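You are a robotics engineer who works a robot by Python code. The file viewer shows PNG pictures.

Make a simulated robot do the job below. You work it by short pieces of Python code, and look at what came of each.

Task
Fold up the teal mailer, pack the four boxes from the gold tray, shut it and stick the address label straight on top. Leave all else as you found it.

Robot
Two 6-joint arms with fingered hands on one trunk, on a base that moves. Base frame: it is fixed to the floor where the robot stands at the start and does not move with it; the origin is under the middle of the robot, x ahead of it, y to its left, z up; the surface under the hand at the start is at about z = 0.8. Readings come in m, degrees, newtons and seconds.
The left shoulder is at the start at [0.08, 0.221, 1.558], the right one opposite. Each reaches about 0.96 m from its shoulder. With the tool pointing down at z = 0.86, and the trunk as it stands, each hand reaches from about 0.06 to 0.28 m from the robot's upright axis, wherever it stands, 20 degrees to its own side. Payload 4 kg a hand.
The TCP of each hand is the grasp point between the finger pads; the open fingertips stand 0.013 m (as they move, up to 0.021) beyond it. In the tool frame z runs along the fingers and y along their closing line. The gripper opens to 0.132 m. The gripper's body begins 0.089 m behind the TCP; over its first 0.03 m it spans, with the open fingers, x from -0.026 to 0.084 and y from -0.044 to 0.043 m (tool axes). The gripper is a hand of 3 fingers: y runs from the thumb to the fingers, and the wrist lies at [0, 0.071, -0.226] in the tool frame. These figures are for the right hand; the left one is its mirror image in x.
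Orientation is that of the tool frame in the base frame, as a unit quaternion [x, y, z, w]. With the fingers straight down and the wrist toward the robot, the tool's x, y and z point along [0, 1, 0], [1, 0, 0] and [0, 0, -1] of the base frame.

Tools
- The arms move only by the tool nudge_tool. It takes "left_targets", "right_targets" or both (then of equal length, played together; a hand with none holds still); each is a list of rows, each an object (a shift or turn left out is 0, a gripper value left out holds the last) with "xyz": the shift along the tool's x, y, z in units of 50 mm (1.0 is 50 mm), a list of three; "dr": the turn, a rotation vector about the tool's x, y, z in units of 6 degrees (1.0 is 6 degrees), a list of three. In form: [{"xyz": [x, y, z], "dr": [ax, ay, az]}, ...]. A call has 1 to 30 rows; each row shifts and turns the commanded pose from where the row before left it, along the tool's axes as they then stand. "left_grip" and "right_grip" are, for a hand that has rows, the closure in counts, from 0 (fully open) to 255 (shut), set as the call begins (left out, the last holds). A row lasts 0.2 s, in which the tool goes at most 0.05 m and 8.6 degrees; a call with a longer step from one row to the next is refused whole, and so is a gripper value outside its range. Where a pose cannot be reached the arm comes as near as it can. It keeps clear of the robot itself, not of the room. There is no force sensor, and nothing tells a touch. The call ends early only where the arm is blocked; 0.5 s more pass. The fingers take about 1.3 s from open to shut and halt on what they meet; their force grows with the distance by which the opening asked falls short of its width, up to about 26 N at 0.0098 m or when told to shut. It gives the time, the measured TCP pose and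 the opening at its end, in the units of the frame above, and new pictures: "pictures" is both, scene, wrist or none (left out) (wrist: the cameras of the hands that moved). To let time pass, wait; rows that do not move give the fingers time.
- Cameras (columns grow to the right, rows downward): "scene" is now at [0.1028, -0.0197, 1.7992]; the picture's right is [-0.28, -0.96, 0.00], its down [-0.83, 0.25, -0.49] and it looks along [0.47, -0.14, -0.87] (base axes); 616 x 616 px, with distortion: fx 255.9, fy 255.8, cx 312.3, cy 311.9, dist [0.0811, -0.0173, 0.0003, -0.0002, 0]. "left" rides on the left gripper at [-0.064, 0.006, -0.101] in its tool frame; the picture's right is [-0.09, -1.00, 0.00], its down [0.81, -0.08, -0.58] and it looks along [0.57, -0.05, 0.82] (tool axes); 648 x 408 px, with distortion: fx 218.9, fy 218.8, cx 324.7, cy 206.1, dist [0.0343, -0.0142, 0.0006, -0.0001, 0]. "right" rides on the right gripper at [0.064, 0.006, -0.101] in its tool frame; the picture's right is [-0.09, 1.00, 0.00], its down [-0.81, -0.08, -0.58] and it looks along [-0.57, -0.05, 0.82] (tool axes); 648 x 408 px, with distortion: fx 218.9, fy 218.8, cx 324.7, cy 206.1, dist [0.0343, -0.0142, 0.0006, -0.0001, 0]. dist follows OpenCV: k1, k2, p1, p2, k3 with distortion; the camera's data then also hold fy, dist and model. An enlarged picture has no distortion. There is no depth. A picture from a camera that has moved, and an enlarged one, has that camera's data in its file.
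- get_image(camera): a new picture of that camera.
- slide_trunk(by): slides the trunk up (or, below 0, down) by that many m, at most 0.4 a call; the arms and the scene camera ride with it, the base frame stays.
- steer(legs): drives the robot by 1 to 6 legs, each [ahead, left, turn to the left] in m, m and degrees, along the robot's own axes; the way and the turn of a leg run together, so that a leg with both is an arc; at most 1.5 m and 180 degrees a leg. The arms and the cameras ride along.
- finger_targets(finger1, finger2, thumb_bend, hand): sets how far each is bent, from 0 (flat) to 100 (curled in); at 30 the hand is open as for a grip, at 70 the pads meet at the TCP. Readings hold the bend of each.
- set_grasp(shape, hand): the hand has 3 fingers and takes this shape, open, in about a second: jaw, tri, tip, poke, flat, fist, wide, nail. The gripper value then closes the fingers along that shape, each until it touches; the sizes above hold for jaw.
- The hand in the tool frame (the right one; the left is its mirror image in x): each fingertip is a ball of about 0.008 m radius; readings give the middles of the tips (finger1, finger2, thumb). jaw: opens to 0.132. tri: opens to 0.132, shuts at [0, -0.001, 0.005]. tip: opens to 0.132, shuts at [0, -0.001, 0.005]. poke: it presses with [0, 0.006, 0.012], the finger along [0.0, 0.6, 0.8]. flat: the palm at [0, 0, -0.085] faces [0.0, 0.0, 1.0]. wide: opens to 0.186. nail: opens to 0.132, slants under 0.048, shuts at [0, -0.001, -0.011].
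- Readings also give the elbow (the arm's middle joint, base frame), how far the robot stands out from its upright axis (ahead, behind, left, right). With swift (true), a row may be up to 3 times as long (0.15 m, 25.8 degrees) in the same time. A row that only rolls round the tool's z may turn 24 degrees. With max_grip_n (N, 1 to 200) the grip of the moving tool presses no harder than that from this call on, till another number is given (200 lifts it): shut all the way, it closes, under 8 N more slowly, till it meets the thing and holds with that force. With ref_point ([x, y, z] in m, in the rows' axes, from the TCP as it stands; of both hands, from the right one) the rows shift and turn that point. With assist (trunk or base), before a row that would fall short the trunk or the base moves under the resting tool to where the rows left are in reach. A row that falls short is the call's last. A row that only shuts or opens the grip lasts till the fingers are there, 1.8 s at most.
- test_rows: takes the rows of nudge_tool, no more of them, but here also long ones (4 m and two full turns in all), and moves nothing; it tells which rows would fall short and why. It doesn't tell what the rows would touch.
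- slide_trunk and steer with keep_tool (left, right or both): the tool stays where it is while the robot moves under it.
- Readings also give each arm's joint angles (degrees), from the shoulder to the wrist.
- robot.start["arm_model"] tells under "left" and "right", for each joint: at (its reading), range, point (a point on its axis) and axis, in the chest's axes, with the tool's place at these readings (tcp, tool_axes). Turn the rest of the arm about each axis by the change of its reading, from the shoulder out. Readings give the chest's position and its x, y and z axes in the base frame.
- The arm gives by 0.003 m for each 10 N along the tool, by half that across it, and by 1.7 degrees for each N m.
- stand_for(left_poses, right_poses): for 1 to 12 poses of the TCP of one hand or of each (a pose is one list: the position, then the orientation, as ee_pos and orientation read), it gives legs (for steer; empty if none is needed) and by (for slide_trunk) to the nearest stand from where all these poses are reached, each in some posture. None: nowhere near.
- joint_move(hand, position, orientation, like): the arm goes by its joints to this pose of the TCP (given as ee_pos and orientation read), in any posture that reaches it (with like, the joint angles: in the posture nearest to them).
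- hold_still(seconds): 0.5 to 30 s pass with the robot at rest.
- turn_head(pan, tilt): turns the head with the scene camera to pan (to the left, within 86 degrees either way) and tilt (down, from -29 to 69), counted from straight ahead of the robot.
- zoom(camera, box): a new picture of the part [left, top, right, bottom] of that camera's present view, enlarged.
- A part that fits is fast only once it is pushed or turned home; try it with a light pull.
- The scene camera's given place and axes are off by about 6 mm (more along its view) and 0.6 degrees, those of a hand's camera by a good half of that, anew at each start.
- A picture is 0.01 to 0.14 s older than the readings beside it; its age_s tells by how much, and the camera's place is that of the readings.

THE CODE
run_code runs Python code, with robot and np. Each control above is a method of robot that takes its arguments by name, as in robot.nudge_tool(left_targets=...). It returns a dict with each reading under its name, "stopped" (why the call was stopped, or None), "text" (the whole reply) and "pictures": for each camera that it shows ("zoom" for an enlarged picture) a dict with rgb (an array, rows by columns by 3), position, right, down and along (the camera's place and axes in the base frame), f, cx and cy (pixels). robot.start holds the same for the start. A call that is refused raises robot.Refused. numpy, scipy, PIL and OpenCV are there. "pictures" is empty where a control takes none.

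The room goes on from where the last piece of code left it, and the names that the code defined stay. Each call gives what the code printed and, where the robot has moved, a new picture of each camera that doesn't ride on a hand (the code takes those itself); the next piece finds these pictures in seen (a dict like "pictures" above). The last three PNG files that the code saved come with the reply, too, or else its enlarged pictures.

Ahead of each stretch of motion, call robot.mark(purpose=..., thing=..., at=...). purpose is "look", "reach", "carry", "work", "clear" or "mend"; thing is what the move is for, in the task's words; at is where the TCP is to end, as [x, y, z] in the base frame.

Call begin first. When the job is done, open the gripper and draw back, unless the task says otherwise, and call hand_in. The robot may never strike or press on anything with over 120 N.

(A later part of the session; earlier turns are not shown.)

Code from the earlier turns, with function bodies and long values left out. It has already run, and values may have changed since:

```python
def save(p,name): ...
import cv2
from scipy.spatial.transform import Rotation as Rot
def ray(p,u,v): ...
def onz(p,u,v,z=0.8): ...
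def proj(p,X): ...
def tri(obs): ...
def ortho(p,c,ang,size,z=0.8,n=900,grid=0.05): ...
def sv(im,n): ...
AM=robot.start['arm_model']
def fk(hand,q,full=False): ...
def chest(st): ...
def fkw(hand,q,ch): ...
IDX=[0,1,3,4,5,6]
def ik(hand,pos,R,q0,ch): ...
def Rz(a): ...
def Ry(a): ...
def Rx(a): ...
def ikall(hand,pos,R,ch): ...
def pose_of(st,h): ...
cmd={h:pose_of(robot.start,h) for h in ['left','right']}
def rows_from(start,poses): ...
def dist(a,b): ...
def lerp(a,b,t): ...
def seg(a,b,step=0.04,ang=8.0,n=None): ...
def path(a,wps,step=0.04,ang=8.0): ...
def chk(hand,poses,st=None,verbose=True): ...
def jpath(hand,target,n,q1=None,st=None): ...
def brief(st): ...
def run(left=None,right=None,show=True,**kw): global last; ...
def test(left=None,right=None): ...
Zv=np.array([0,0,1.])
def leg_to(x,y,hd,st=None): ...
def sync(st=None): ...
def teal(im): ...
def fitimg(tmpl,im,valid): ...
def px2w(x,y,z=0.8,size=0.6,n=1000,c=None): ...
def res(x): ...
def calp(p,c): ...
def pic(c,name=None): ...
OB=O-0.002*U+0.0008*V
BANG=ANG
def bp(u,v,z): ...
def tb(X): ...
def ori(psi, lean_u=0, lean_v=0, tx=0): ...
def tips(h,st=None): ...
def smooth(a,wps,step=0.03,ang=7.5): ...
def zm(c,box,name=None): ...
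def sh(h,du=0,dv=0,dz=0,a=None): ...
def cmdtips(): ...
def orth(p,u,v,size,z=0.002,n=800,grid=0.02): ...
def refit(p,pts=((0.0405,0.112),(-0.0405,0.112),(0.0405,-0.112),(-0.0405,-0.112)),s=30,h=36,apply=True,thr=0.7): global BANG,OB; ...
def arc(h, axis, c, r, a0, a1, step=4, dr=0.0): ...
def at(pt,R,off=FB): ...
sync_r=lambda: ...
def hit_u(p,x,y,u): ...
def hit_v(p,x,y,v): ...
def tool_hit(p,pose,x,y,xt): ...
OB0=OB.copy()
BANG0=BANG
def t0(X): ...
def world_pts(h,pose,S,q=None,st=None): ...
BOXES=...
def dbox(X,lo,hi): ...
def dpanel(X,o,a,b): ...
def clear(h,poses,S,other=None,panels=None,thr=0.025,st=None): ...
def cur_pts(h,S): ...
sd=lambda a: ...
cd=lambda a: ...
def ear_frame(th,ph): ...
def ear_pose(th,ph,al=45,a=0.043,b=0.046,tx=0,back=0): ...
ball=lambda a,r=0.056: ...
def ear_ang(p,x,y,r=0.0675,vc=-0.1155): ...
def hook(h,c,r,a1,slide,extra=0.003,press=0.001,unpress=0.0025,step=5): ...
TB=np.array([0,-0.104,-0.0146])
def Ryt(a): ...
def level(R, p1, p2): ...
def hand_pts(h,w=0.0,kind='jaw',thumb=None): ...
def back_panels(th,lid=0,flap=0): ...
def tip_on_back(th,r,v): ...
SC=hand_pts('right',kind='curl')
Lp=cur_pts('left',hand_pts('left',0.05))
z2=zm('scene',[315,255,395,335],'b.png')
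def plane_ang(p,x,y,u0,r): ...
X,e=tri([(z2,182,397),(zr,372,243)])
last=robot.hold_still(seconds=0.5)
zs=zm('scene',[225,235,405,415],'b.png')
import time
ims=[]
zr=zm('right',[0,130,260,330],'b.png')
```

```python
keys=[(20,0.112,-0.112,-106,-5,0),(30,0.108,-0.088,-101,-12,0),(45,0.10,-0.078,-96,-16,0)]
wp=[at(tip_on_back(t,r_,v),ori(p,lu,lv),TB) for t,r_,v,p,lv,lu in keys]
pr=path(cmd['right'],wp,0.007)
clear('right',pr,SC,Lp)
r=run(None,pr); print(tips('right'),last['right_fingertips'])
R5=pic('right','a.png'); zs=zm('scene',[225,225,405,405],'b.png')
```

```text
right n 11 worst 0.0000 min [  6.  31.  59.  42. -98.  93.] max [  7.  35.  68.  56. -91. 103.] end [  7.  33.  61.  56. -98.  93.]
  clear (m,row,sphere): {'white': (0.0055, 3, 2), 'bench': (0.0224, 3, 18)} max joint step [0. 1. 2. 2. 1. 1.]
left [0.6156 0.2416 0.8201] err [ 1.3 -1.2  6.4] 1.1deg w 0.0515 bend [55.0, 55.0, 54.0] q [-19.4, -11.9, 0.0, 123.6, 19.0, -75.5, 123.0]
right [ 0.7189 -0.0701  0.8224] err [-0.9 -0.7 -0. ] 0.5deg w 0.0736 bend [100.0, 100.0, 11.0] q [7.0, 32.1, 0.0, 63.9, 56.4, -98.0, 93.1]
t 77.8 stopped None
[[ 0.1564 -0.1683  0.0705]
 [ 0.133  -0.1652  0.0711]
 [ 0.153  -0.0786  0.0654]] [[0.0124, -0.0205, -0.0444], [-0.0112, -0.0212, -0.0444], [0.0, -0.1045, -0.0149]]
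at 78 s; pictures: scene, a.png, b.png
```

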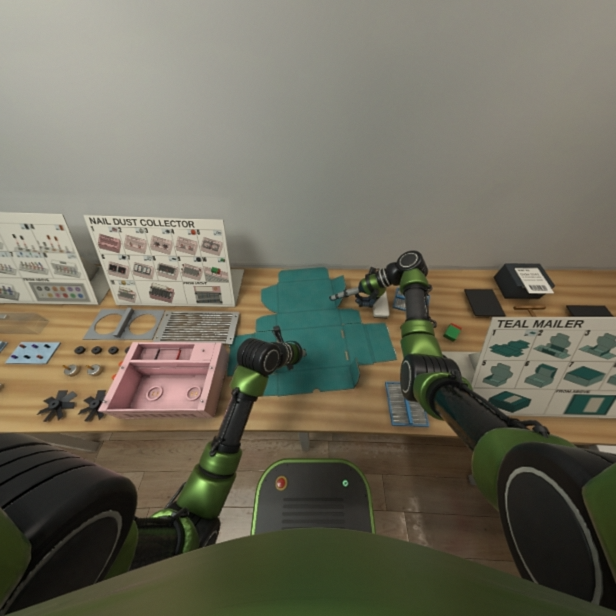

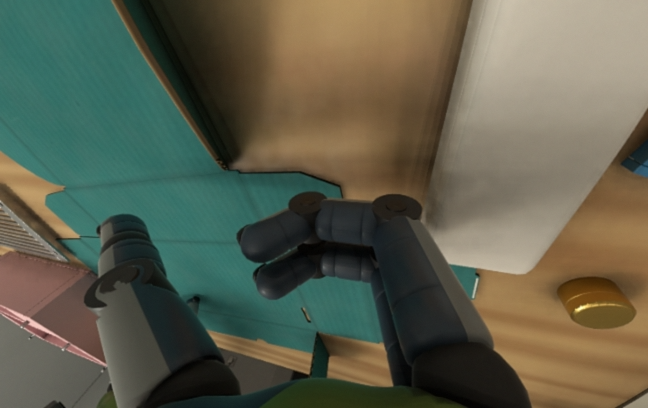

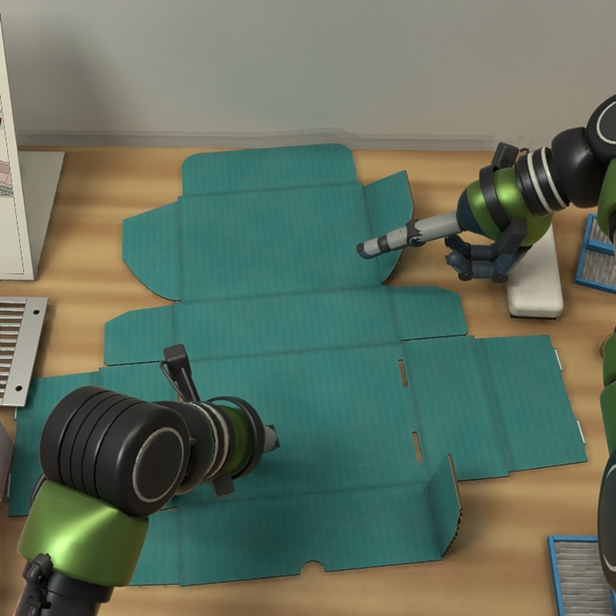

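```python
refit(zs,pts=[(0.0405,-0.112),(-0.0405,-0.112),(-0.143,0),(0.078,-0.187)],thr=0.8)
z2=zm('scene',[300,255,380,335],'a.png'); zr=zm('right',[60,0,380,200],'b.png')
print(OB-OB0,BANG-BANG0)
print('lid crease',plane_ang(zs,386,285,0.0765,0.0725),'lid end',plane_ang(zs,362,181,0.0765,0.222))
print('flap corner',hit_u(zs,407,171,0.2685))
sv(orth(zs,0.08,0,0.6,n=1000,grid=0.05),'c.png')
```

```text
(0.0405, -0.112) 0.99 5.4 4.8
(-0.0405, -0.112) 0.99 4.2 1.8
(-0.143, 0) 1.00 0.6 -1.8
(0.078, -0.187) 0.89 7.8 1.2
turn 1.53 shift [0.0018 0.0019]
[ 0.0111 -0.      0.    ] 5.192252299465904
lid crease [(array([ 0.1021, -0.0971,  0.0689]), 69.3), (array([ 0.149 , -0.1095,  0.0024]), 1.1)] lid end [(array([ 0.1027, -0.0647,  0.2215]), 83.2), (array([ 0.2985, -0.1036,  0.0042]), 0.8)]
flap corner [ 0.2685 -0.1474  0.0486]
at 78 s; pictures: a.png, b.png, c.png
```

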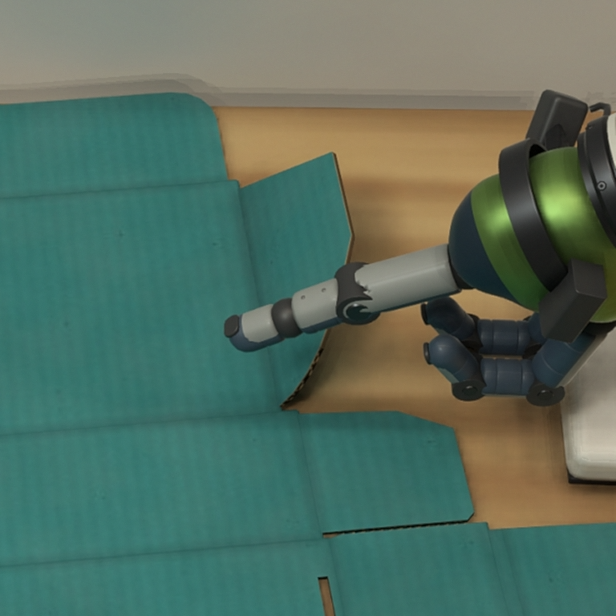

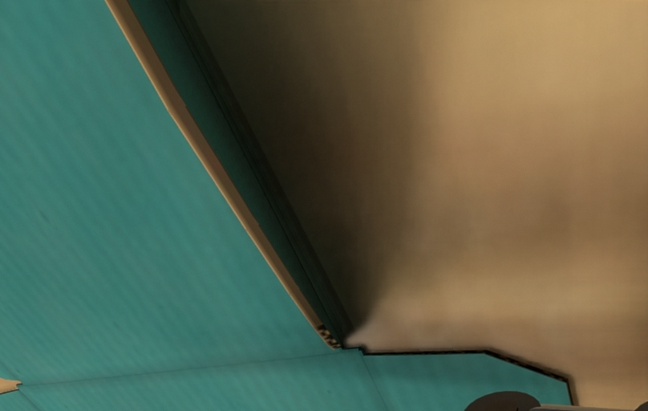

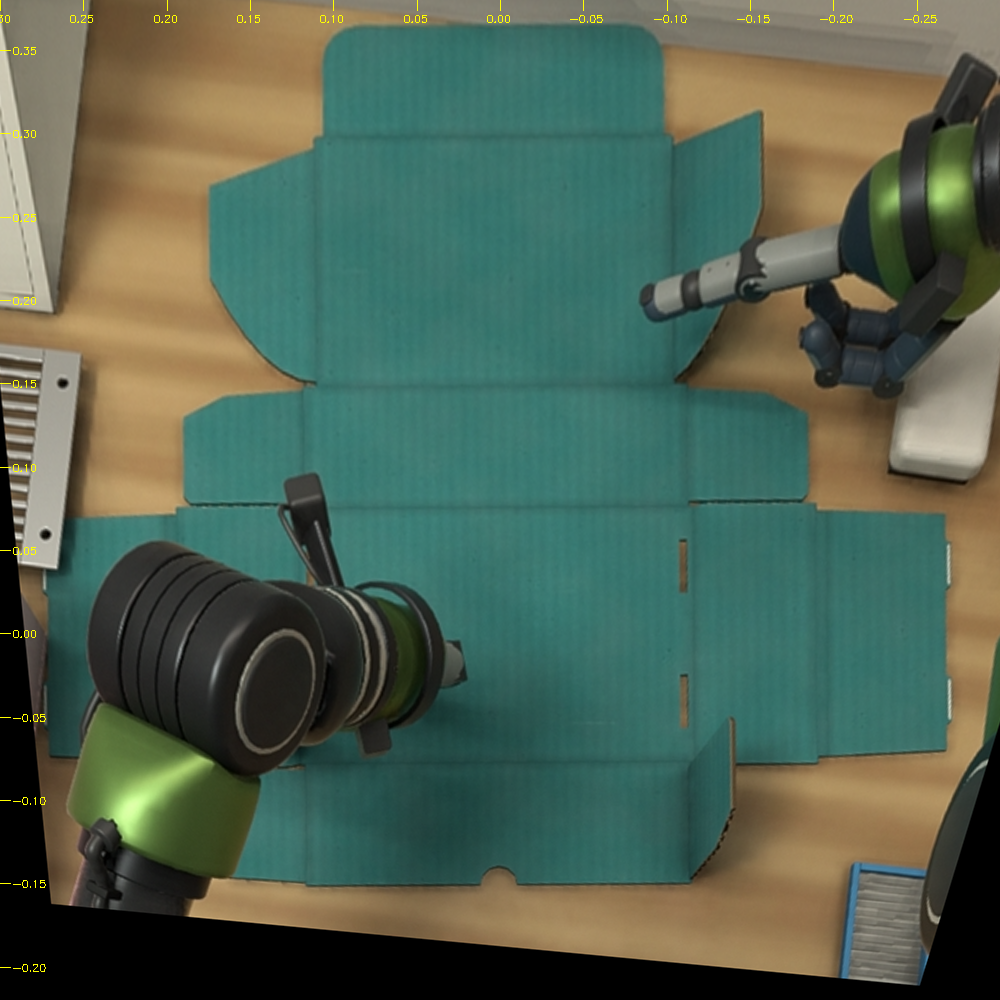

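```python
refit(zs,pts=[(0.0405,-0.112),(-0.0405,-0.112),(-0.143,0),(0.131,-0.187),(0.15,0.112),(0.26,0.17),(0.131,0.187)],thr=0.8)
def flap_pose(th,ph,al,tx=0,lid=0,a=0.026,b=0.062,back=0,side=0):
    Vv=np.array([0,1.,0]); o=np.array([0.0765,-0.107,0.0012])+0.0725*np.array([cd(th),0,sd(th)]); t=th+lid
    w=np.array([cd(t),0,sd(t)]); m=np.array([-sd(t),0,cd(t)]); e1=-cd(ph)*Vv+sd(ph)*m; n=sd(ph)*Vv+cd(ph)*m
    z=-(cd(al)*e1+sd(al)*w); y=-n; R=Rz(BANG)@np.stack([np.cross(y,z),y,z],1)@Rx(tx)
    return (bp(*(o+a*e1+b*w))-R[:,2]*(0.005+back)+R[:,1]*side,R)
SJ=hand_pts('right',0.003)
print(tb(flap_pose(0,50,0,10)[0]+flap_pose(0,50,0,10)[1]@np.array([0,0.071,-0.226])),tb(flap_pose(0,50,0,0)[0]+flap_pose(0,50,0,0)[1]@np.array([0,0.071,-0.226])))
for al in (-25,-10,5,20):
    keys=[(0,52,0,0),(30,50,0,0),(60,48,0,0),(90,46,0,0),(120,35,0,0),(145,5,0,-5),(166,-28,0,-16)]
    wp=[flap_pose(t,p,al,x,l) for t,p,x,l in keys]
    print(al); Q=clear('right',path(wp[0],wp,0.02,7),SJ,Lp)
    print(Q[::4].round())
```

```text
(0.0405, -0.112) 0.99 0.6 1.8
(-0.0405, -0.112) 0.99 -0.6 1.2
(-0.143, 0) 1.00 -1.2 0.6
(0.131, -0.187) 0.96 0.0 1.8
(0.15, 0.112) 1.00 -1.8 1.8
(0.26, 0.17) 1.00 -1.2 3.0
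(0.131, 0.187) 1.00 -1.8 2.4
turn 0.30 shift [-0.0008  0.0014]
[ 0.211  -0.3463  0.1152] [ 0.211  -0.3266  0.1524]
-25
right n 32 worst 0.0690 min [   3.    9.    2.   11. -115. -118.] max [ 14.  56.  74. 106. -82.  63.] end [   3.   56.    2.   11. -113. -117.]
  clear (m,row,sphere): {'white': (-0.0015, 29, 35), 'filter': (-0.0112, 20, 37), 'knob': (-0.0479, 22, 32), 'bench': (-0.058, 19, 32)} max joint step [ 2. 29. 51. 28.  5. 34.]
[[   7.   33.   49.   82.  -82.   63.]
 [   9.   21.   67.   91.  -84.   47.]
 [  11.   14.   74.  100.  -90.   23.]
 [  12.   10.   72.  105. -100.   -4.]
 [  14.   12.   61.  103. -114.  -34.]
 [  13.   11.   58.   93. -115.  -64.]
 [  13.   46.    2.   48. -115. -113.]
 [   9.   52.    2.   26. -115. -118.]]
-10
right n 32 worst 0.0675 min [   5.    6.    2.   13. -115. -111.] max [ 17.  56.  82.  97. -89.  63.] end [   5.   56.    2.   13. -110. -111.]
  clear (m,row,sphere): {'filter': (0.0106, 20, 36), 'knob': (0.0012, 23, 32), 'bench': (-0.0194, 20, 35)} max joint step [ 2. 33. 59. 24.  4. 30.]
[[   7.   54.   12.   78.  -89.   58.]
 [   9.   30.   60.   84.  -93.   58.]
 [  11.   18.   76.   90.  -95.   39.]
 [  14.   10.   82.   95. -100.   14.]
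 [  16.    7.   78.   96. -110.  -16.]
 [  17.    7.   70.   88. -115.  -49.]
 [  16.   13.   65.   69. -115.  -72.]
 [  11.   52.    2.   28. -113. -111.]]
5
right n 32 worst 0.0665 min [   5.    3.   12.   26. -115.  -86.] max [ 19.  57.  92.  88. -92.  67.] end [  10.   10.   90.   26. -115.  -86.]
  clear (m,row,sphere): {'bench': (0.007, 0, 0)} max joint step [ 2.  8. 18.  6.  4.  9.]
[[   5.   56.   12.   72.  -92.   67.]
 [   8.   41.   45.   78. -102.   63.]
 [  10.   24.   74.   83. -103.   52.]
 [  13.   12.   88.   86. -104.   31.]
 [  17.    4.   90.   88. -108.    1.]
 [  19.    3.   83.   82. -115.  -34.]
 [  18.    6.   82.   66. -115.  -56.]
 [  15.    9.   84.   44. -115.  -76.]]
20
right n 32 worst 0.0724 min [   4.   -0.   12.   22. -115.  -75.] max [ 20.  60. 104.  79. -95.  74.] end [   9.    3.  104.   22. -115.  -75.]
  clear (m,row,sphere): {'wall': (-0.001, 0, 32), 'bench': (0.0046, 0, 0), 'easelR': (0.0244, 20, 32)} max joint step [ 2.  9. 19.  6.  4.  9.]
[[   4.   58.   12.   68.  -95.   74.]
 [   6.   60.   12.   69. -104.   57.]
 [   8.   32.   68.   77. -111.   62.]
 [  11.   17.   91.   79. -110.   45.]
 [  15.    5.  100.   79. -110.   17.]
 [  20.   -0.   97.   75. -114.  -18.]
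 [  18.    1.   96.   60. -115.  -43.]
 [  15.    3.   99.   40. -115.  -63.]]
at 78 s; pictures: none, as the robot has not moved
```

```python
def aik(h,pose,ch,flip=False):
    # analytic joints for the usual wrist posture: returns q (6) and reach slack
    c,A=ch; m=AM[h]; P=A.T@(pose[0]-c); T=A.T@pose[1]
    T0=np.array(m['tool_axes']).T; pt=np.array(m['point']); ax=np.array(m['axis']); at_=np.array(m['at'])
    W=P+T@(T0.T@(pt[5]-np.array(m['tcp']))); s=pt[1]; d=W-s; az=np.degrees(np.arctan2(d[1],d[0])); rho=np.hypot(d[0],d[1])
    a=pt[3]-s; b=pt[5]-pt[3]; l1=np.hypot(a[0],a[2]); l2=np.hypot(b[0],b[2]); D=np.hypot(rho,d[2]); slack=l1+l2-D
    e0=np.degrees(np.arctan2(b[2],b[0])-np.arctan2(a[2],a[0])); e=np.degrees(np.arccos(np.clip((D*D-l1*l1-l2*l2)/(2*l1*l2),-1,1)))
    up=np.degrees(np.arctan2(d[2],rho)-np.arctan2(l2*sd(e),l1+l2*cd(e)))
    q=at_.copy(); q[0]=at_[0]+az*np.sign(ax[0][2]); q[1]+=up-np.degrees(np.arctan2(a[2],a[0])); q[3]+=e-e0
    un=lambda v:v/np.linalg.norm(v); rr=lambda i,t:Rot.from_rotvec(un(ax[i])*np.radians(t)).as_matrix()
    R3_=rr(0,q[0]-at_[0])@rr(1,q[1]-at_[1])@rr(3,q[3]-at_[3]); M=R3_.T@T@T0.T@rr(6,at_[6]).T@rr(5,at_[5]).T@np.eye(3)
    M=R3_.T@T@T0.T@rr(6,at_[6])@rr(5,at_[5]) if False else R3_.T@T@T0.T
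    a5,a6,a7=un(ax[4]),un(ax[5]),un(ax[6]); t=M@a7
    q6=-np.degrees(np.arccos(np.clip(t@a5,-1,1)))*(-1 if flip else 1); t0_=rr(5,q6-at_[5])@a7
    pa=t0_-a5*(t0_@a5); pb=t-a5*(t@a5); d5=np.degrees(np.arctan2(np.cross(pa,pb)@a5,pa@pb))
    N=(rr(4,d5)@rr(5,q6-at_[5])).T@M; d7=np.degrees(Rot.from_matrix(N).as_rotvec()@a7)
    q[4]+=d5; q[5]=q6; q[6]+=d7
    return q[IDX],slack
print(aik('right',pose_of(last,'right'),chest(last)),last['right_joint angles']); print(aik('left',pose_of(last,'left'),chest(last)),last['left_joint angles'])
c0,A0=chest(last)
for dz in (0,0.2):
  for al in (-15,0,15,30):
    print('dz',dz,'al',al)
    for th in (0,30,60,90,110,130,150,166):
        s=''
        for g in (-60,-45,-30,-15,0,15,30,45,60,75):
            p=flap_pose(th,g,al); q,sl=aik('right',p,(c0+Zv*dz,A0)); X=world_pts('right',p,SJ); low=(X[:,2]-X[:,3]).min()-0.8
            s+='%6s'%('far' if sl<0.004 else 'low' if low<0.002 else '%d'%q[4])
        print('  ',th,s)
```

```text
(array([  6.9494,  33.0529,  61.9418,  56.2632, -97.6124,  92.4417]), np.float64(0.06692980145226568)) [7.0, 32.1, 0.0, 63.9, 56.4, -98.0, 93.1]
(array([-18.9801, -11.1743, 122.9426,  19.2716, -75.9091, 122.6846]), np.float64(0.3108074876308495)) [-19.4, -11.9, 0.0, 123.6, 19.0, -75.5, 123.0]
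dz 0 al -15
   0    far   far   far   far   far   far   far   far   -86   -84
   30    far   far   far   far   far   far   far   -94   -84   -76
   60    far   far   far   far   far   far  -114   -98   -82   -65
   90    far   far   far   far   far  -135  -122  -107   -89   -68
   110    far   far   far   far   far  -136   low   low   low   low
   130    far   far  -139  -139  -137   low   low   low   low   low
   150   -141  -140  -137  -133   low   low   low   far   far   far
   166   -134  -131  -127   low   low   low   far   far   far   far
dz 0 al 0
   0    far   far   far   far   far   far   far   far   far   far
   30    far   far   far   far   far   far   far  -102   -94   -88
   60    far   far   far   far   far   far  -117  -103   -89   -75
   90    far   far   far   far   far  -134  -121  -106   -88   -66
   110    far   far   far  -143  -141  -133  -122  -108   -92   low
   130   -144  -145  -145  -141  -136  -129   low   low   low   low
   150   -140  -139  -135  -131  -125   low   low   low   low   low
   166   -129  -126  -122   low   low   low   low   far   far   far
dz 0 al 15
   0    far   far   far   far   far   far   far   far   far   far
   30    far   far   far   far   far   far   far  -108  -102   -97
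   60    far   far   far   far   far   far  -122  -110   -98   -87
   90    far   far   far   far  -143  -134  -122  -108   -91   -70
   110    far   far  -147  -147  -141  -132  -120  -106   -89   -66
   130   -145  -146  -145  -140  -134  -125  -116   low   low   low
   150   -137  -135  -132  -126  -121   low   low   low   low   low
   166   -122  -119  -115   low   low   low   low   low   low   far
dz 0 al 30
   0    far   far   far   far   far   far   far   far   far   far
   30    far   far   far   far   far   far   far   far  -107  -103
   60    far   far   far   far   far   far  -127  -117  -108   -99
   90    far   far   far  -144  -145  -137  -126  -113   -98   -80
   110   -143  -148  -150  -148  -141  -132  -121  -107   -89   -67
   130   -143  -145  -143  -138  -131  -122  -112  -100   -85   low
   150   -131  -129  -126  -120  -114  -108   low   low   low   low
   166   -111  -108  -105  -101   low   low   low   low   low   low
dz 0.2 al -15
   0    far   far   far   far   far   far   far   far   far   far
   30    far   far   far   far   far   far   far   far   far   -62
   60    far   far   far   far   far   far   far   far   -84   -63
   90    far   far   far   far   far   far   far   far   far   -83
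   110    far   far   far   far   far   far   far   far   far   far
   130    far   far   far   far   far   far   far   far   far   far
   150    far   far   far   far   far   far   far   far   far   far
   166    -99   -93   far   far   far   far   far   far   far   far
dz 0.2 al 0
   0    far   far   far   far   far   far   far   far   far   far
   30    far   far   far   far   far   far   far   far   far   -70
   60    far   far   far   far   far   far   far   far   -83   -64
   90    far   far   far   far   far   far   far   far   -88   -69
   110    far   far   far   far   far   far   far   far   far   far
   130    far   far   far   far   far   far   far   far   far   far
   150   -106  -103   -97   far   far   far   far   far   far   far
   166    -97   -92   -88   low   far   far   far   far   far   far
dz 0.2 al 15
   0    far   far   far   far   far   far   far   far   far   far
   30    far   far   far   far   far   far   far   far   far   far
   60    far   far   far   far   far   far   far   far   -87   -71
   90    far   far   far   far   far   far   far  -100   -84   -64
   110    far   far   far   far   far   far  -105   -98   -86   -71
   130   -106  -107  -107  -105  -102   far   far   far   far   far
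   150   -105  -102   -99   -95   -90   far   far   far   far   far
   166    -89   -85   -82   low   far   far   far   far   far   far
dz 0.2 al 30
   0    far   far   far   far   far   far   far   far   far   far
   30    far   far   far   far   far   far   far   far   far   far
   60    far   far   far   far   far   far   far   far   -93   -80
   90    far   far   far   far   far   far  -110  -100   -85   -66
   110    far   far   far   far  -114  -111  -104   -94   -80   -62
   130   -113  -113  -111  -108  -104  -100   -94   -88   -81   low
   150    -99   -96   -93   -90   -87   -84   low   far   far   far
   166    -78   -74   -72   -72   low   far   far   far   far   far
at 78 s; pictures: none, as the robot has not moved
```

```python
Rk=ori(-116,lean_v=10)
fl=lambda a,r=0.042:(0.232,-0.107-r*cd(a)+0.0095*sd(a),0.001+r*sd(a)+0.0095*cd(a))
wp=[at((0.205,-0.085,0.062),ori(-108,lean_v=0),TB),at(fl(62),Rk,TB)]+[at(fl(a),Rk,TB) for a in (45,30,15,0)]
pr=path(cmd['right'],wp,0.02); pr+=[pr[-1]]*2+[at(fl(a),Rk,TB) for a in (20,45,62)]
clear('right',pr,SC,Lp)
robot.mark(purpose='mend',thing='right lid flap of the teal mailer',at=wp[-1][0].tolist())
r=run(None,pr); print(tips('right'))
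R5=pic('right','a.png'); zs=zm('scene',[225,225,405,405],'b.png')
```

```text
right n 14 worst 0.0000 min [ -1.  34.  58.  27. -95.  97.] max [  5.  38.  64.  51. -82. 111.] end [ -1.  38.  64.  27. -86. 111.]
  clear (m,row,sphere): {'white': (0.0092, 8, 11), 'bench': (0.0025, 10, 18)} max joint step [2. 2. 3. 6. 3. 4.]
left [0.6155 0.2413 0.8201] err [ 1.2 -1.5  6.4] 1.0deg w 0.0504 bend [55.0, 55.0, 54.0] q [-19.4, -11.8, 0.0, 123.6, 18.9, -75.6, 123.1]
right [ 0.7575 -0.1123  0.845 ] err [-2.   1.1  0.6] 0.3deg w 0.0733 bend [100.0, 100.0, 6.0] q [-0.7, 36.4, 0.0, 66.4, 27.4, -87.1, 111.8]
t 81.1 stopped None
[[ 0.2041 -0.192   0.0866]
 [ 0.1832 -0.1812  0.0847]
 [ 0.2298 -0.1172  0.0439]]
at 81 s; pictures: scene, a.png, b.png
```

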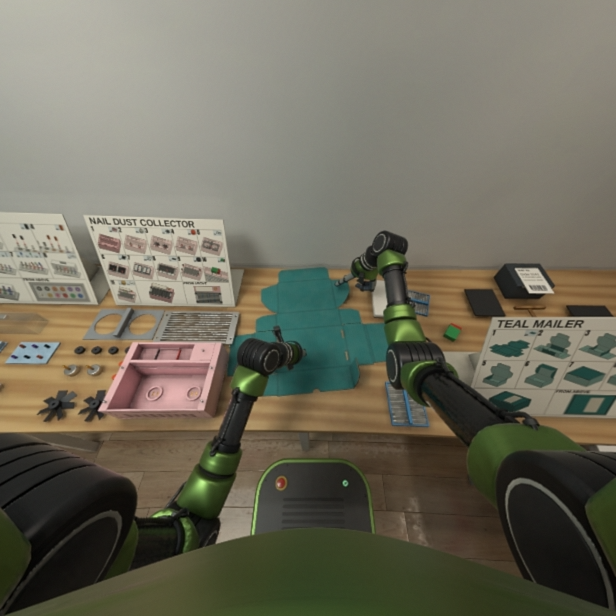

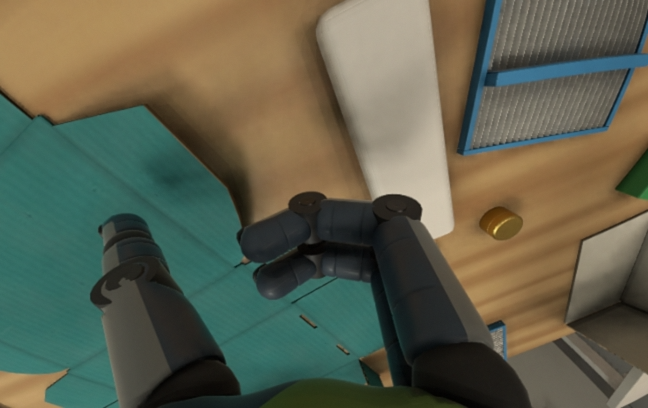

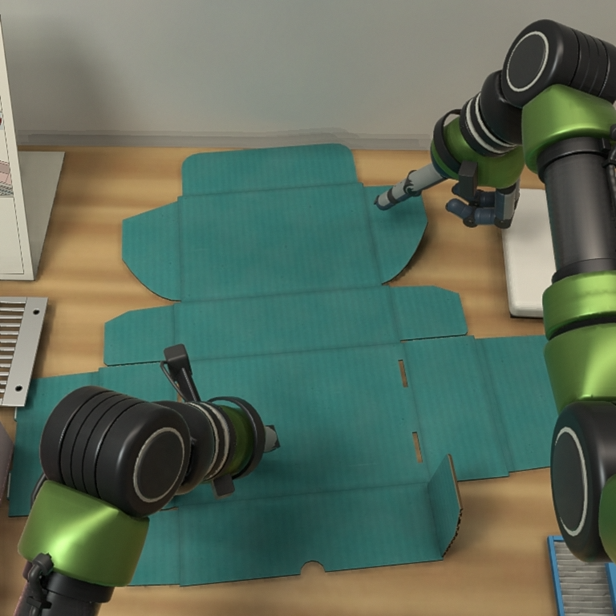

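```python
z2=zm('scene',[300,255,380,335],'a.png'); zr=zm('right',[60,80,320,280],'b.png')
X,e=tri([(zs,427,225),(R5,226,186)]); print(tb(X),e)
X,e=tri([(zs,362,182),(R5,41,115)]); print(tb(X),e)
```

```text
[ 0.2149 -0.1651  0.019 ] [0.001382025142630041, 0.0013820251426301799]
[ 0.2995 -0.1068  0.0019] [0.00011496767176595066, 0.00011496767176568107]
at 81 s; pictures: a.png, b.png
```

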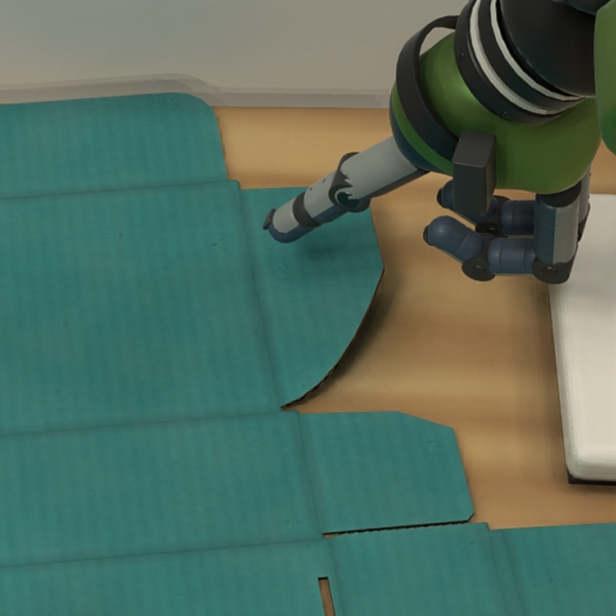

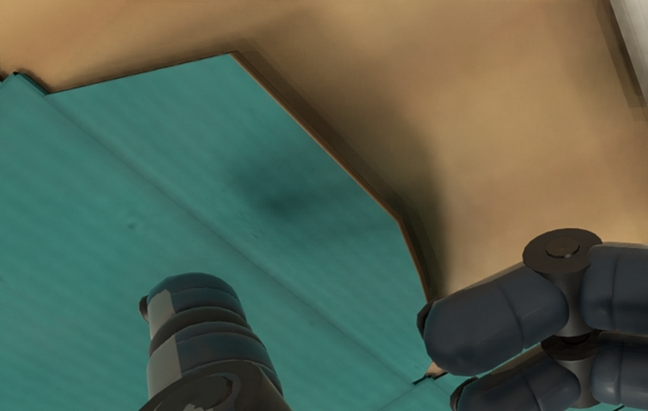

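```python
BOXES['white']=([0.122,-0.275,0],[0.29,-0.215,0.025])
SN=hand_pts('right',kind='nail',thumb='flat'); SL=hand_pts('left',0.05)
robot.mark(purpose='reach',thing='right back ear of the teal mailer',at=at((0.106,-0.196,0.009),ori(-90))[0].tolist())
last=robot.set_grasp(shape='nail',hand='right')
R_=ori(-90)
pr=path(cmd['right'],[at((0.15,-0.215,0.07),ori(-100)),at((0.106,-0.196,0.042),R_)],0.02)
b=(bp(0.108,0.135,0.028),ori(100))
pl=path(cmd['left'],[sh('left',dz=0.03,du=0.01),(bp(0.08,0.13,0.05),ori(102,-5)),b],0.03)+path(b,[(bp(0.108,0.135,0.011),ori(100))],0.006)
clear('right',pr,SN); clear('left',pl,SL)
r=run(pl,pr,right_grip=197)
last=robot.finger_targets(thumb_bend=0,hand='right'); print(last['right_fingertips']); print(tips('right'),tips('left'))
R5=pic('right','a.png'); sv(orth(R5,0.1,-0.18,0.2),'b.png')
```

```text
right n 6 worst 0.0000 min [   0.   28.   66.   32. -105.   95.] max [  2.  37.  76.  41. -91. 108.] end [   0.   28.   76.   41. -105.   95.]
  clear (m,row,sphere): {'white': (0.0243, 5, 11)} max joint step [1. 2. 3. 4. 4. 3.]
left n 12 worst 0.0000 min [-19. -10.  87.  19. -95. 112.] max [ -0.  20. 125.  38. -79. 124.] end [ -0.  19.  87.  38. -92. 112.]
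  clear (m,row,sphere): {'bench': (-0.002, 11, 0)} max joint step [5. 4. 7. 5. 3. 2.]
left [0.7778 0.2419 0.8179] err [ 0.9 -1.   6.9] 0.4deg w 0.0517 bend [54.0, 54.0, 55.0] q [-0.3, 18.7, 0.0, 88.5, 38.1, -93.4, 112.6]
right [ 0.6915 -0.0521  0.8322] err [-1.2  1.1  1.2] 0.4deg w 0.0293 bend [66.0, 66.0, 48.0] q [0.4, 27.2, 0.0, 78.0, 41.4, -105.0, 95.3]
t 85.2 stopped None
[[0.0117, 0.0228, -0.0106], [-0.0118, 0.0235, -0.0111], [0.0001, -0.0716, -0.0005]]
[[ 0.1161 -0.1947  0.0432]
 [ 0.0926 -0.1953  0.0436]
 [ 0.105  -0.1003  0.0328]] [[0.1153 0.1693 0.0125]
 [0.0914 0.1663 0.0133]
 [0.1152 0.1015 0.014 ]]
at 87 s; pictures: scene, a.png, b.png
```

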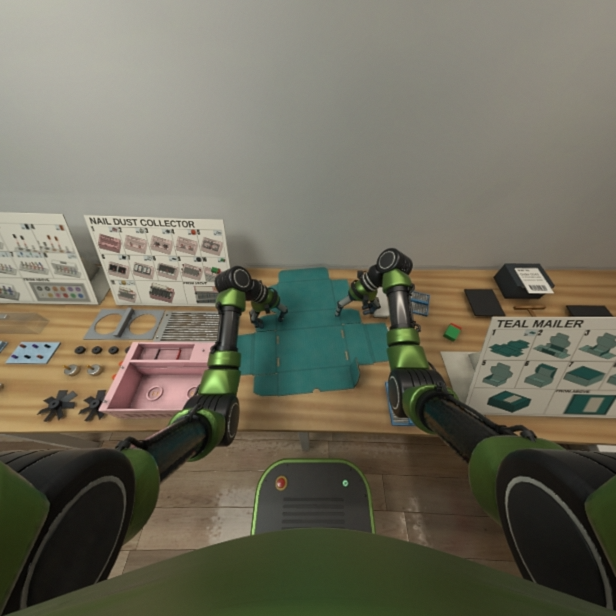

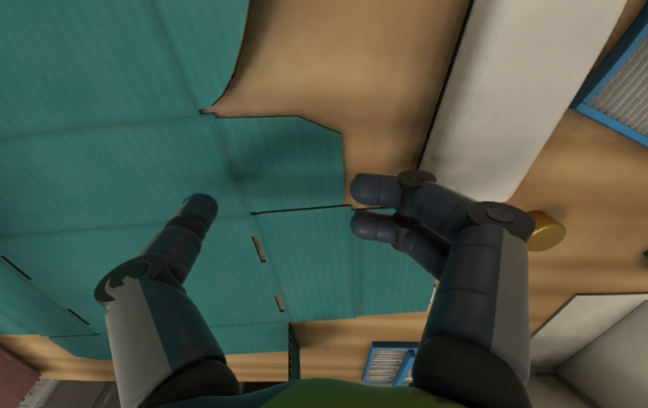

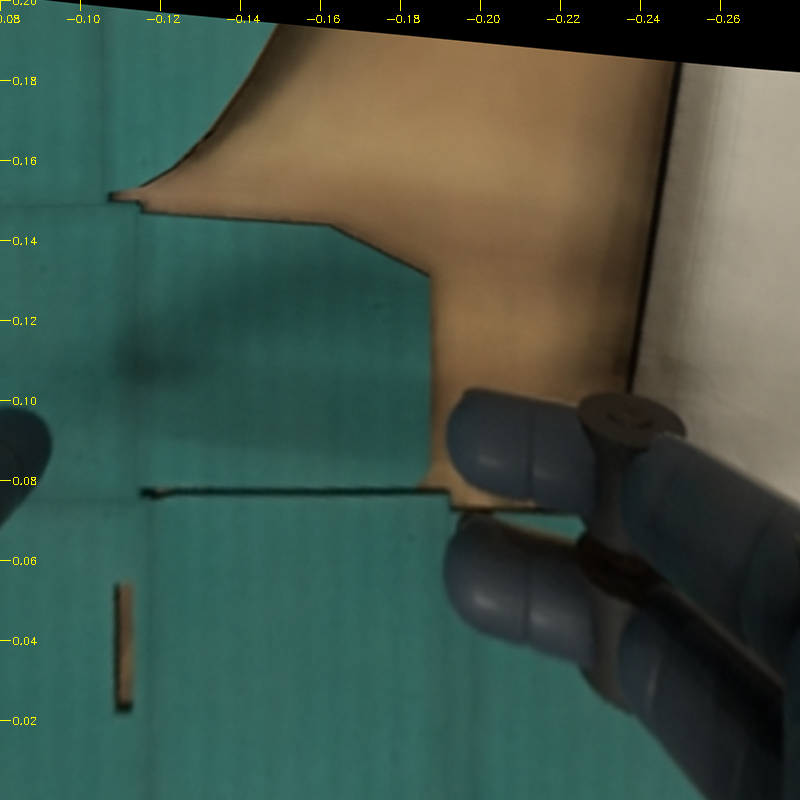

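```python
a=at((0.108,-0.199,0.020),R_)
pr=path(cmd['right'],[a],0.005)+path(a,[at((0.108,-0.199,0.007),R_)],0.004)
r=run(None,pr,show=False); print(tips('right'),last['right_fingertips'][2]); zm('right',[290,130,452,262],'c.png')
pr=hook('right',(0,-1),0.0715,40,0.0105)
robot.mark(purpose='work',thing='right back ear of the teal mailer',at=pr[-1][0].tolist())
r=run(None,pr); print(tips('right'),last['right_fingertips'])
R5=pic('right','a.png')
```

```text
[[ 0.1184 -0.1981  0.0085]
 [ 0.0949 -0.1986  0.0089]
 [ 0.1071 -0.071   0.0122]] [-0.0001, -0.1042, -0.0147]
left [0.778  0.2416 0.8179] err [ 1.1 -1.3  6.9] 0.4deg w 0.0496 bend [55.0, 55.0, 55.0] q [-0.2, 18.7, 0.0, 88.5, 38.3, -93.3, 112.5]
right [ 0.6998 -0.0311  0.8444] err [-1.9 -2.9  2.9] 0.6deg w 0.1164 bend [63.0, 63.0, 12.0] q [-2.2, 27.7, 0.0, 79.3, 41.1, -104.7, 98.4]
t 93.4 stopped None
[[ 0.1192 -0.1772  0.0546]
 [ 0.0948 -0.1768  0.0544]
 [ 0.1072 -0.0453  0.0584]] [[0.0125, 0.0276, -0.0099], [-0.0119, 0.0273, -0.0099], [-0.0001, -0.1042, -0.0147]]
at 93 s; pictures: scene, c.png, a.png
```

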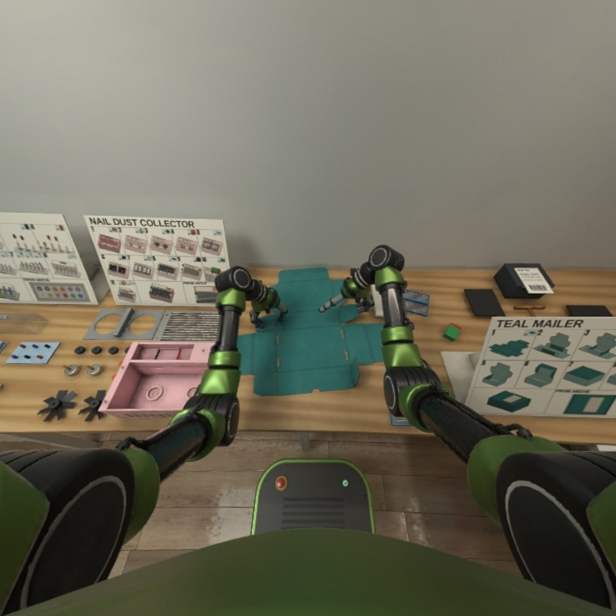

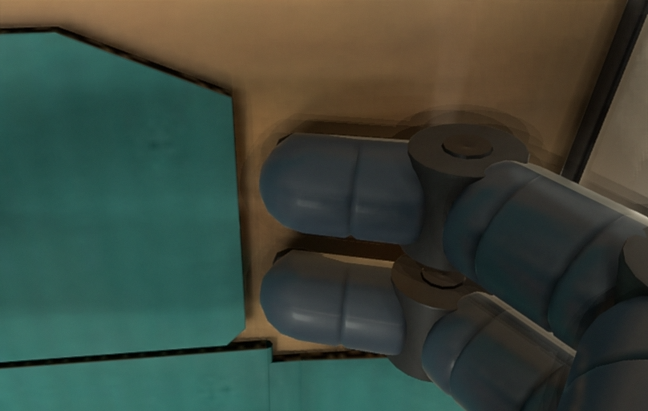

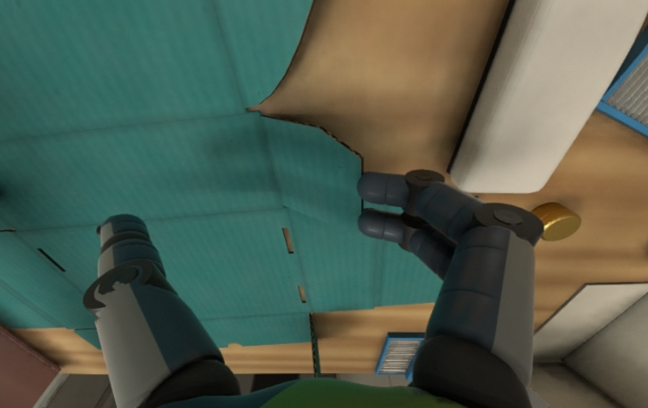

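```python
def ear_fold(h,u0,amax=158.5):
    s=-1 if h=='right' else 1; R=ori(90*s); B=lambda a,r=0.056:at((u0,s*(0.1155+r*cd(a)),0.001+r*sd(a)),R)
    w=[at((u0,s*0.196,0.043),R),at((u0,s*0.199,0.012),R)]
    ps=path(cmd[h],w,0.016)+path(w[-1],[at((u0,s*0.173,0.013),R)],0.009)
    ps+=[B(a) for a in np.linspace(24,amax,9)]; ps+=[ps[-1]]+[B(a) for a in np.linspace(135,62,4)]
    return ps
pr=ear_fold('right',0.108); Lp=cur_pts('left',SL)
clear('right',pr,SN,Lp)
```

```text
right n 21 worst 0.0000 min [ -13.   28.   70.   40. -105.   91.] max [  1.  29.  77.  41. -93. 104.] end [  -5.   29.   77.   41. -102.  100.]
  clear (m,row,sphere): {'white': (0.0032, 3, 11), 'bench': (0.004, 3, 0), 'other': (0.0116, 15, 18)} max joint step [2. 0. 3. 0. 3. 2.]
at 93 s; pictures: none, as the robot has not moved
```

```python
r=run(None,pr); print(tips('right'))
zr=zm('right',[200,90,440,270],'a.png'); zs=zm('scene',[225,245,405,425],'b.png')
refit(zs,pts=[(0.0405,-0.112),(-0.0405,-0.112),(-0.143,0),(-0.0405,0.112),(0.0405,0.112),(-0.133,0.187)],thr=0.85)
```

```text
left [0.7783 0.2419 0.8182] err [ 1.4 -1.   7.2] 0.3deg w 0.0508 bend [55.0, 54.0, 55.0] q [-0.2, 18.7, 0.0, 88.6, 38.2, -93.3, 112.6]
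right [ 0.7075 -0.0006  0.8384] err [-1.6  0.9 -1. ] 0.4deg w 0.1124 bend [66.0, 67.0, 12.0] q [-5.3, 27.4, 0.0, 78.9, 41.0, -102.2, 100.3]
t 98.2 stopped None
[[ 0.1179 -0.1413  0.0487]
 [ 0.0943 -0.1411  0.0495]
 [ 0.1063 -0.0139  0.0527]]
(0.0405, -0.112) 1.00 0.0 0.0
(-0.0405, -0.112) 1.00 0.0 0.0
(-0.143, 0) 1.00 0.0 -0.6
(-0.0405, 0.112) 1.00 0.0 0.0
(0.0405, 0.112) 1.00 0.0 0.0
(-0.133, 0.187) 1.00 0.0 0.0
turn 0.03 shift [ 0.     -0.0001]
at 98 s; pictures: scene, a.png, b.png
```

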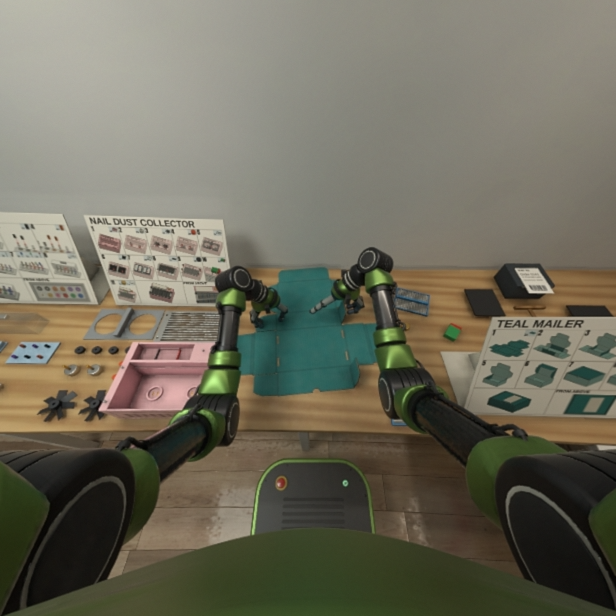

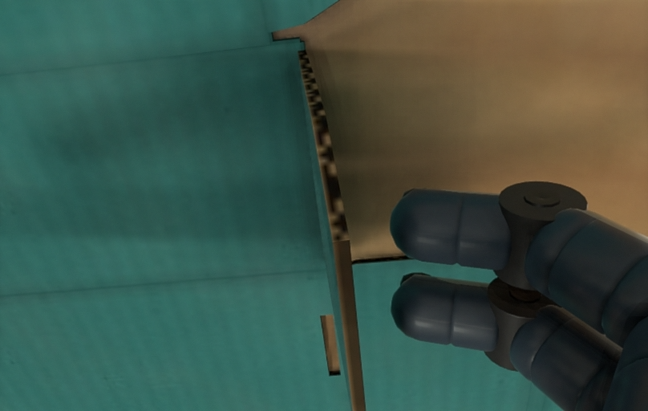

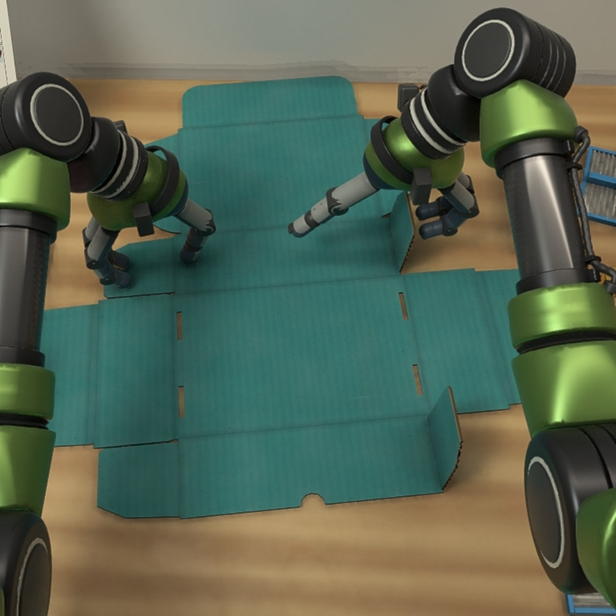

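```python
Vv=np.array([0,1.,0]); Uu=np.array([1.,0,0])
def earpanels(sides=(-1,)):
    d={}
    for s in sides:
        for f in (-1,1): d['ear%+d%+d'%(f,s)]=(np.array([f*0.081,s*0.1155,0.001]),f*0.066*Uu,0.072*(s*cd(84)*Vv+sd(84)*Zv))
    return d
a=at((0.0,-0.2805,0.024),R_)
pr=path(cmd['right'],[at((0.04,-0.165,0.055),R_),at((0.0,-0.24,0.05),R_),a],0.028)+path(a,[at((0.0,-0.2805,0.007),R_)],0.005)
b=(bp(-0.044,-0.10,0.03),ori(93))
pl=path(cmd['left'],[sh('left',dz=0.025),(bp(0.02,0.07,0.05),ori(98)),(bp(-0.04,-0.04,0.045),ori(94)),b],0.028)+path(b,[(bp(-0.044,-0.10,0.011),ori(93))],0.006)
n=max(len(pl),len(pr)); pl+= [pl[-1]]*(n-len(pl)); pr=pr[:-4]+[pr[-5]]*(n-len(pr))+pr[-4:]
clear('right',pr,SN,[world_pts('left',p,SL) for p in pl],earpanels()); clear('left',pl,SL,None,earpanels())
```

```text
right n 17 worst 0.0019 min [  -4.   14.   83.   42. -115.   87.] max [  12.   25.   99.   44. -104.  102.] end [  12.   14.   91.   42. -113.   87.]
  clear (m,row,sphere): {'knob': (0.0134, 16, 2), 'bench': (-0.001, 16, 0), 'ear+1-1': (0.0203, 0, 0)} max joint step [3. 3. 6. 1. 2. 4.]
left n 17 worst 0.0000 min [-33.   9.  89.  29. -96. 114.] max [ -0.  20. 107.  38. -81. 136.] end [-33.  12.  96.  29. -81. 134.]
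  clear (m,row,sphere): {'bench': (-0.002, 16, 0)} max joint step [3. 3. 5. 1. 2. 2.]
at 98 s; pictures: none, as the robot has not moved
```

```python
robot.mark(purpose='reach',thing='right side wall of the teal mailer',at=at((0.0,-0.2805,0.009),R_)[0].tolist())
last=robot.slide_trunk(by=0.09); sync()
pr=path(cmd['right'],[at((0.02,-0.25,0.085),R_),at((0.0,-0.2805,0.045),R_),a],0.028)+path(a,[at((0.0,-0.2805,0.007),R_)],0.005)
pl=path(cmd['left'],[(bp(0.0,0.02,0.085),ori(97)),(bp(-0.042,-0.085,0.05),ori(94)),b],0.032)+path(b,[(bp(-0.044,-0.10,0.011),ori(93))],0.006)
n=max(len(pl),len(pr)); pl+= [pl[-1]]*(n-len(pl)); pr=pr[:-4]+[pr[-5]]*(n-len(pr))+pr[-4:]
clear('right',pr,SN,[world_pts('left',p,SL) for p in pl],earpanels()); clear('left',pl,SL,None,earpanels())
r=run(pl,pr); print(tips('right'),tips('left')); zm('right',[290,130,452,262],'c.png'); R5=pic('right','a.png')
```

```text
right n 15 worst 0.0000 min [  -3.   13.   77.   39. -109.   77.] max [  12.   25.   88.   42. -102.   99.] end [  12.   13.   77.   39. -102.   77.]
  clear (m,row,sphere): {'knob': (0.0134, 14, 2), 'bench': (-0.001, 14, 0)} max joint step [3. 2. 4. 1. 3. 4.]
left n 15 worst 0.0000 min [-33.   8.  83.  30. -92. 114.] max [ -2.  17. 100.  38. -68. 130.] end [-33.  11.  83.  31. -68. 127.]
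  clear (m,row,sphere): {'bench': (-0.002, 14, 0)} max joint step [4. 2. 5. 1. 3. 2.]
left [0.5662 0.0534 0.8175] err [-1.5 -3.5  6.5] 0.3deg w 0.051 bend [55.0, 54.0, 55.0] q [-33.8, 10.7, 0.0, 84.7, 30.6, -68.7, 128.2]
right [ 0.5671 -0.1082  0.7965] err [-1.  -1.7  0.5] 0.2deg w 0.112 bend [67.0, 67.0, 12.0] q [12.5, 13.0, 0.0, 78.2, 38.7, -102.6, 76.5]
t 103.3 stopped None
[[ 0.0109 -0.2822  0.0078]
 [-0.0123 -0.2823  0.0076]
 [-0.0009 -0.1551  0.0112]] [[-0.0339 -0.0695  0.0123]
 [-0.0585 -0.0702  0.0128]
 [-0.0422 -0.1378  0.0134]]
at 103 s; pictures: scene, c.png, a.png
```

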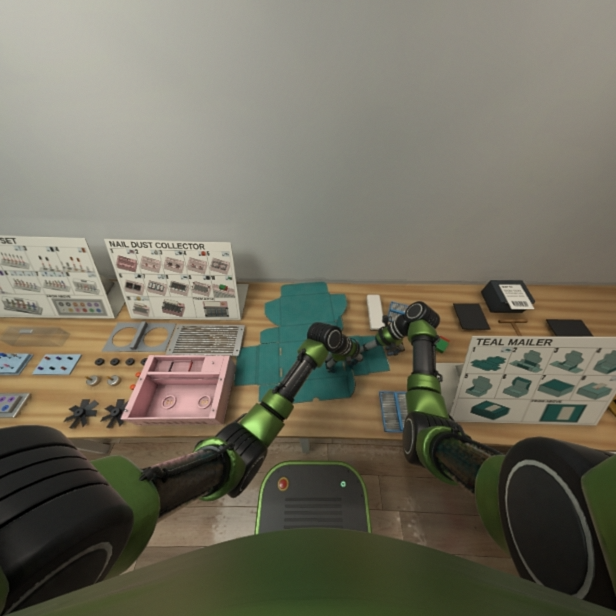

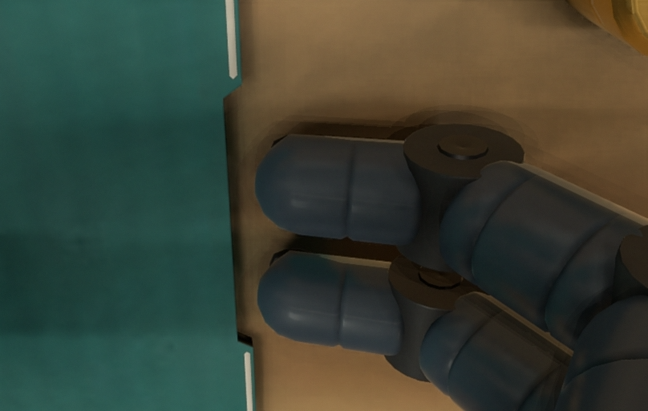

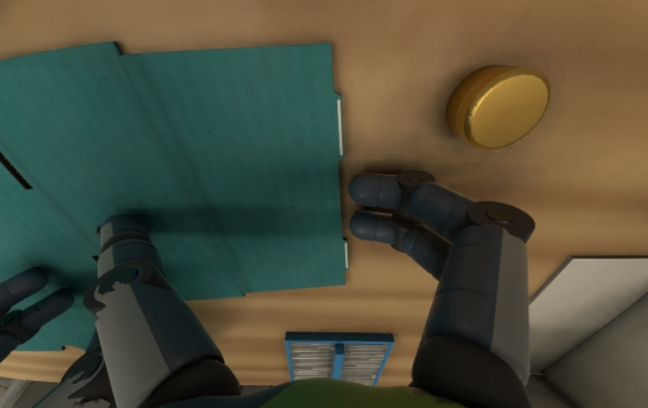

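```python
pr=hook('right',(0,-1),0.072,40,0.011,extra=0.002)
robot.mark(purpose='work',thing='right side wall of the teal mailer',at=pr[-1][0].tolist())
r=run(None,pr); print(tips('right'),last['right_fingertips'])
R5=pic('right','a.png')
```

```text
left [0.5663 0.0535 0.8175] err [-1.4 -3.4  6.5] 0.3deg w 0.0507 bend [55.0, 55.0, 55.0] q [-33.8, 10.8, 0.0, 84.7, 30.3, -68.9, 128.4]
right [ 0.5756 -0.0828  0.8438] err [-0.4 -4.7  1.3] 0.2deg w 0.116 bend [63.0, 63.0, 12.0] q [9.2, 11.7, 0.0, 87.8, 40.3, -106.8, 84.7]
t 107.0 stopped None
[[ 0.0131 -0.2583  0.0538]
 [-0.0119 -0.2586  0.0542]
 [ 0.0009 -0.1283  0.0583]] [[0.0122, 0.0258, -0.01], [-0.0128, 0.0261, -0.0103], [-0.0001, -0.1042, -0.0147]]
at 107 s; pictures: scene, a.png
```

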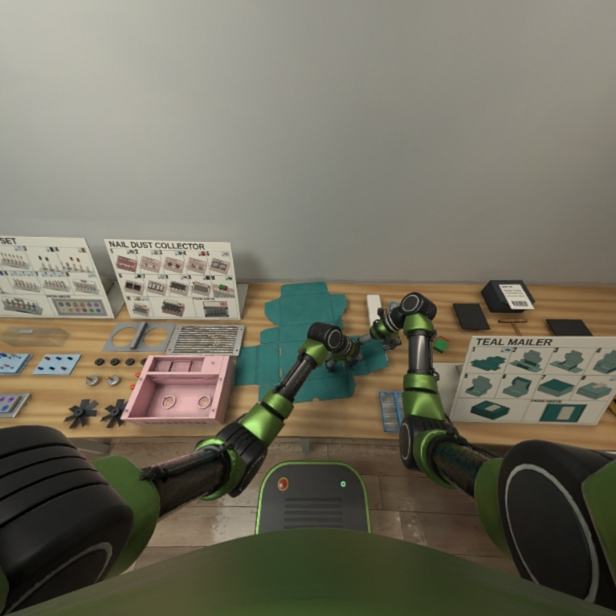

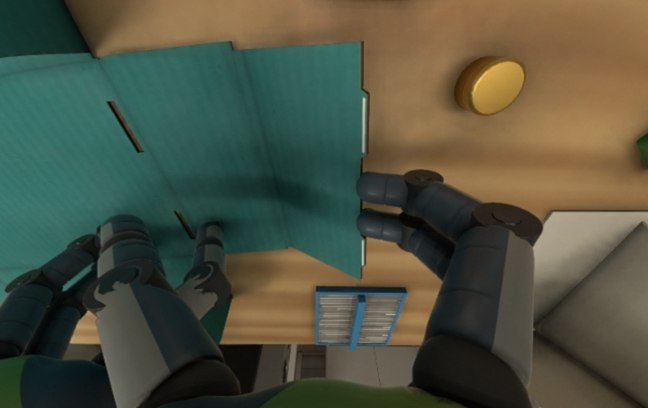

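```python
def chain(beta,phi,d,off=0.0095):
    # (s,z) of a ball on the outer face of the inner wall; s outward from the side crease
    e=lambda a:np.array([cd(a),sd(a)])
    p=np.array([0,0.001])+0.0735*e(beta)+0.008*e(beta+phi/2)+d*e(beta+phi)
    return p+off*e(beta+phi-90)
def side_prefold(h,u0=0.0,R=None):
    s=-1 if h=='right' else 1; R=ori(90*s) if R is None else R; B=lambda p:at((u0,s*(0.1175+p[0]),p[1]),R)
    w=[B((0.163,0.043)),B((0.166,0.012))]; p1=path(cmd[h],w,0.012)
    p2=path(w[-1],[B((0.135,0.013)),B((0.112,0.018))],0.009)
    p2+=[B((0.101*cd(a),0.001+0.101*sd(a))) for a in np.linspace(18,72,6)]
    st=[(68,42,0.036),(66,50,0.048),(61,72,0.05),(55,92,0.05),(48,112,0.05),(40,132,0.05),(32,150,0.05),(25,166,0.05)]
    p2+=[B(chain(*k)) for k in st]; p2+=[p2[-1]]+[B(chain(*k)) for k in [(34,140,0.05),(38,112,0.05),(33,88,0.05),(30,66,0.052)]]
    return p1,p2
p1,p2=side_prefold('right')
b=(bp(-0.005,0.088,0.028),ori(100))
pl=[cmd['left']]*2+path(cmd['left'],[sh('left',dz=0.022),(bp(-0.035,0.0,0.04),ori(96)),b],0.035)+path(b,[(bp(-0.005,0.088,0.011),ori(100))],0.006)
pr=p1+[p1[-1]]*(len(pl)-len(p1))+p2
pl2=pl+[pl[-1]]*(len(pr)-len(pl))
clear('right',pr,SN,[world_pts('left',p,SL) for p in pl2],earpanels()); clear('left',pl,SL,None,earpanels())
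```

```text
right n 38 worst 0.0000 min [  -8.   10.   78.   39. -107.   77.] max [ 12.  13. 100.  42. -95. 104.] end [   1.   11.   96.   42. -107.   96.]
  clear (m,row,sphere): {'knob': (0.0123, 5, 2), 'bench': (0.004, 5, 0), 'other': (0.0126, 31, 18)} max joint step [3. 1. 4. 1. 4. 3.]
left n 12 worst 0.0000 min [-33.   2.  83.  30. -82. 113.] max [ -8.  11.  98.  37. -68. 129.] end [ -8.   2.  94.  37. -80. 113.]
  clear (m,row,sphere): {'bench': (-0.002, 0, 0)} max joint step [4. 3. 4. 1. 3. 3.]
at 107 s; pictures: none, as the robot has not moved
```

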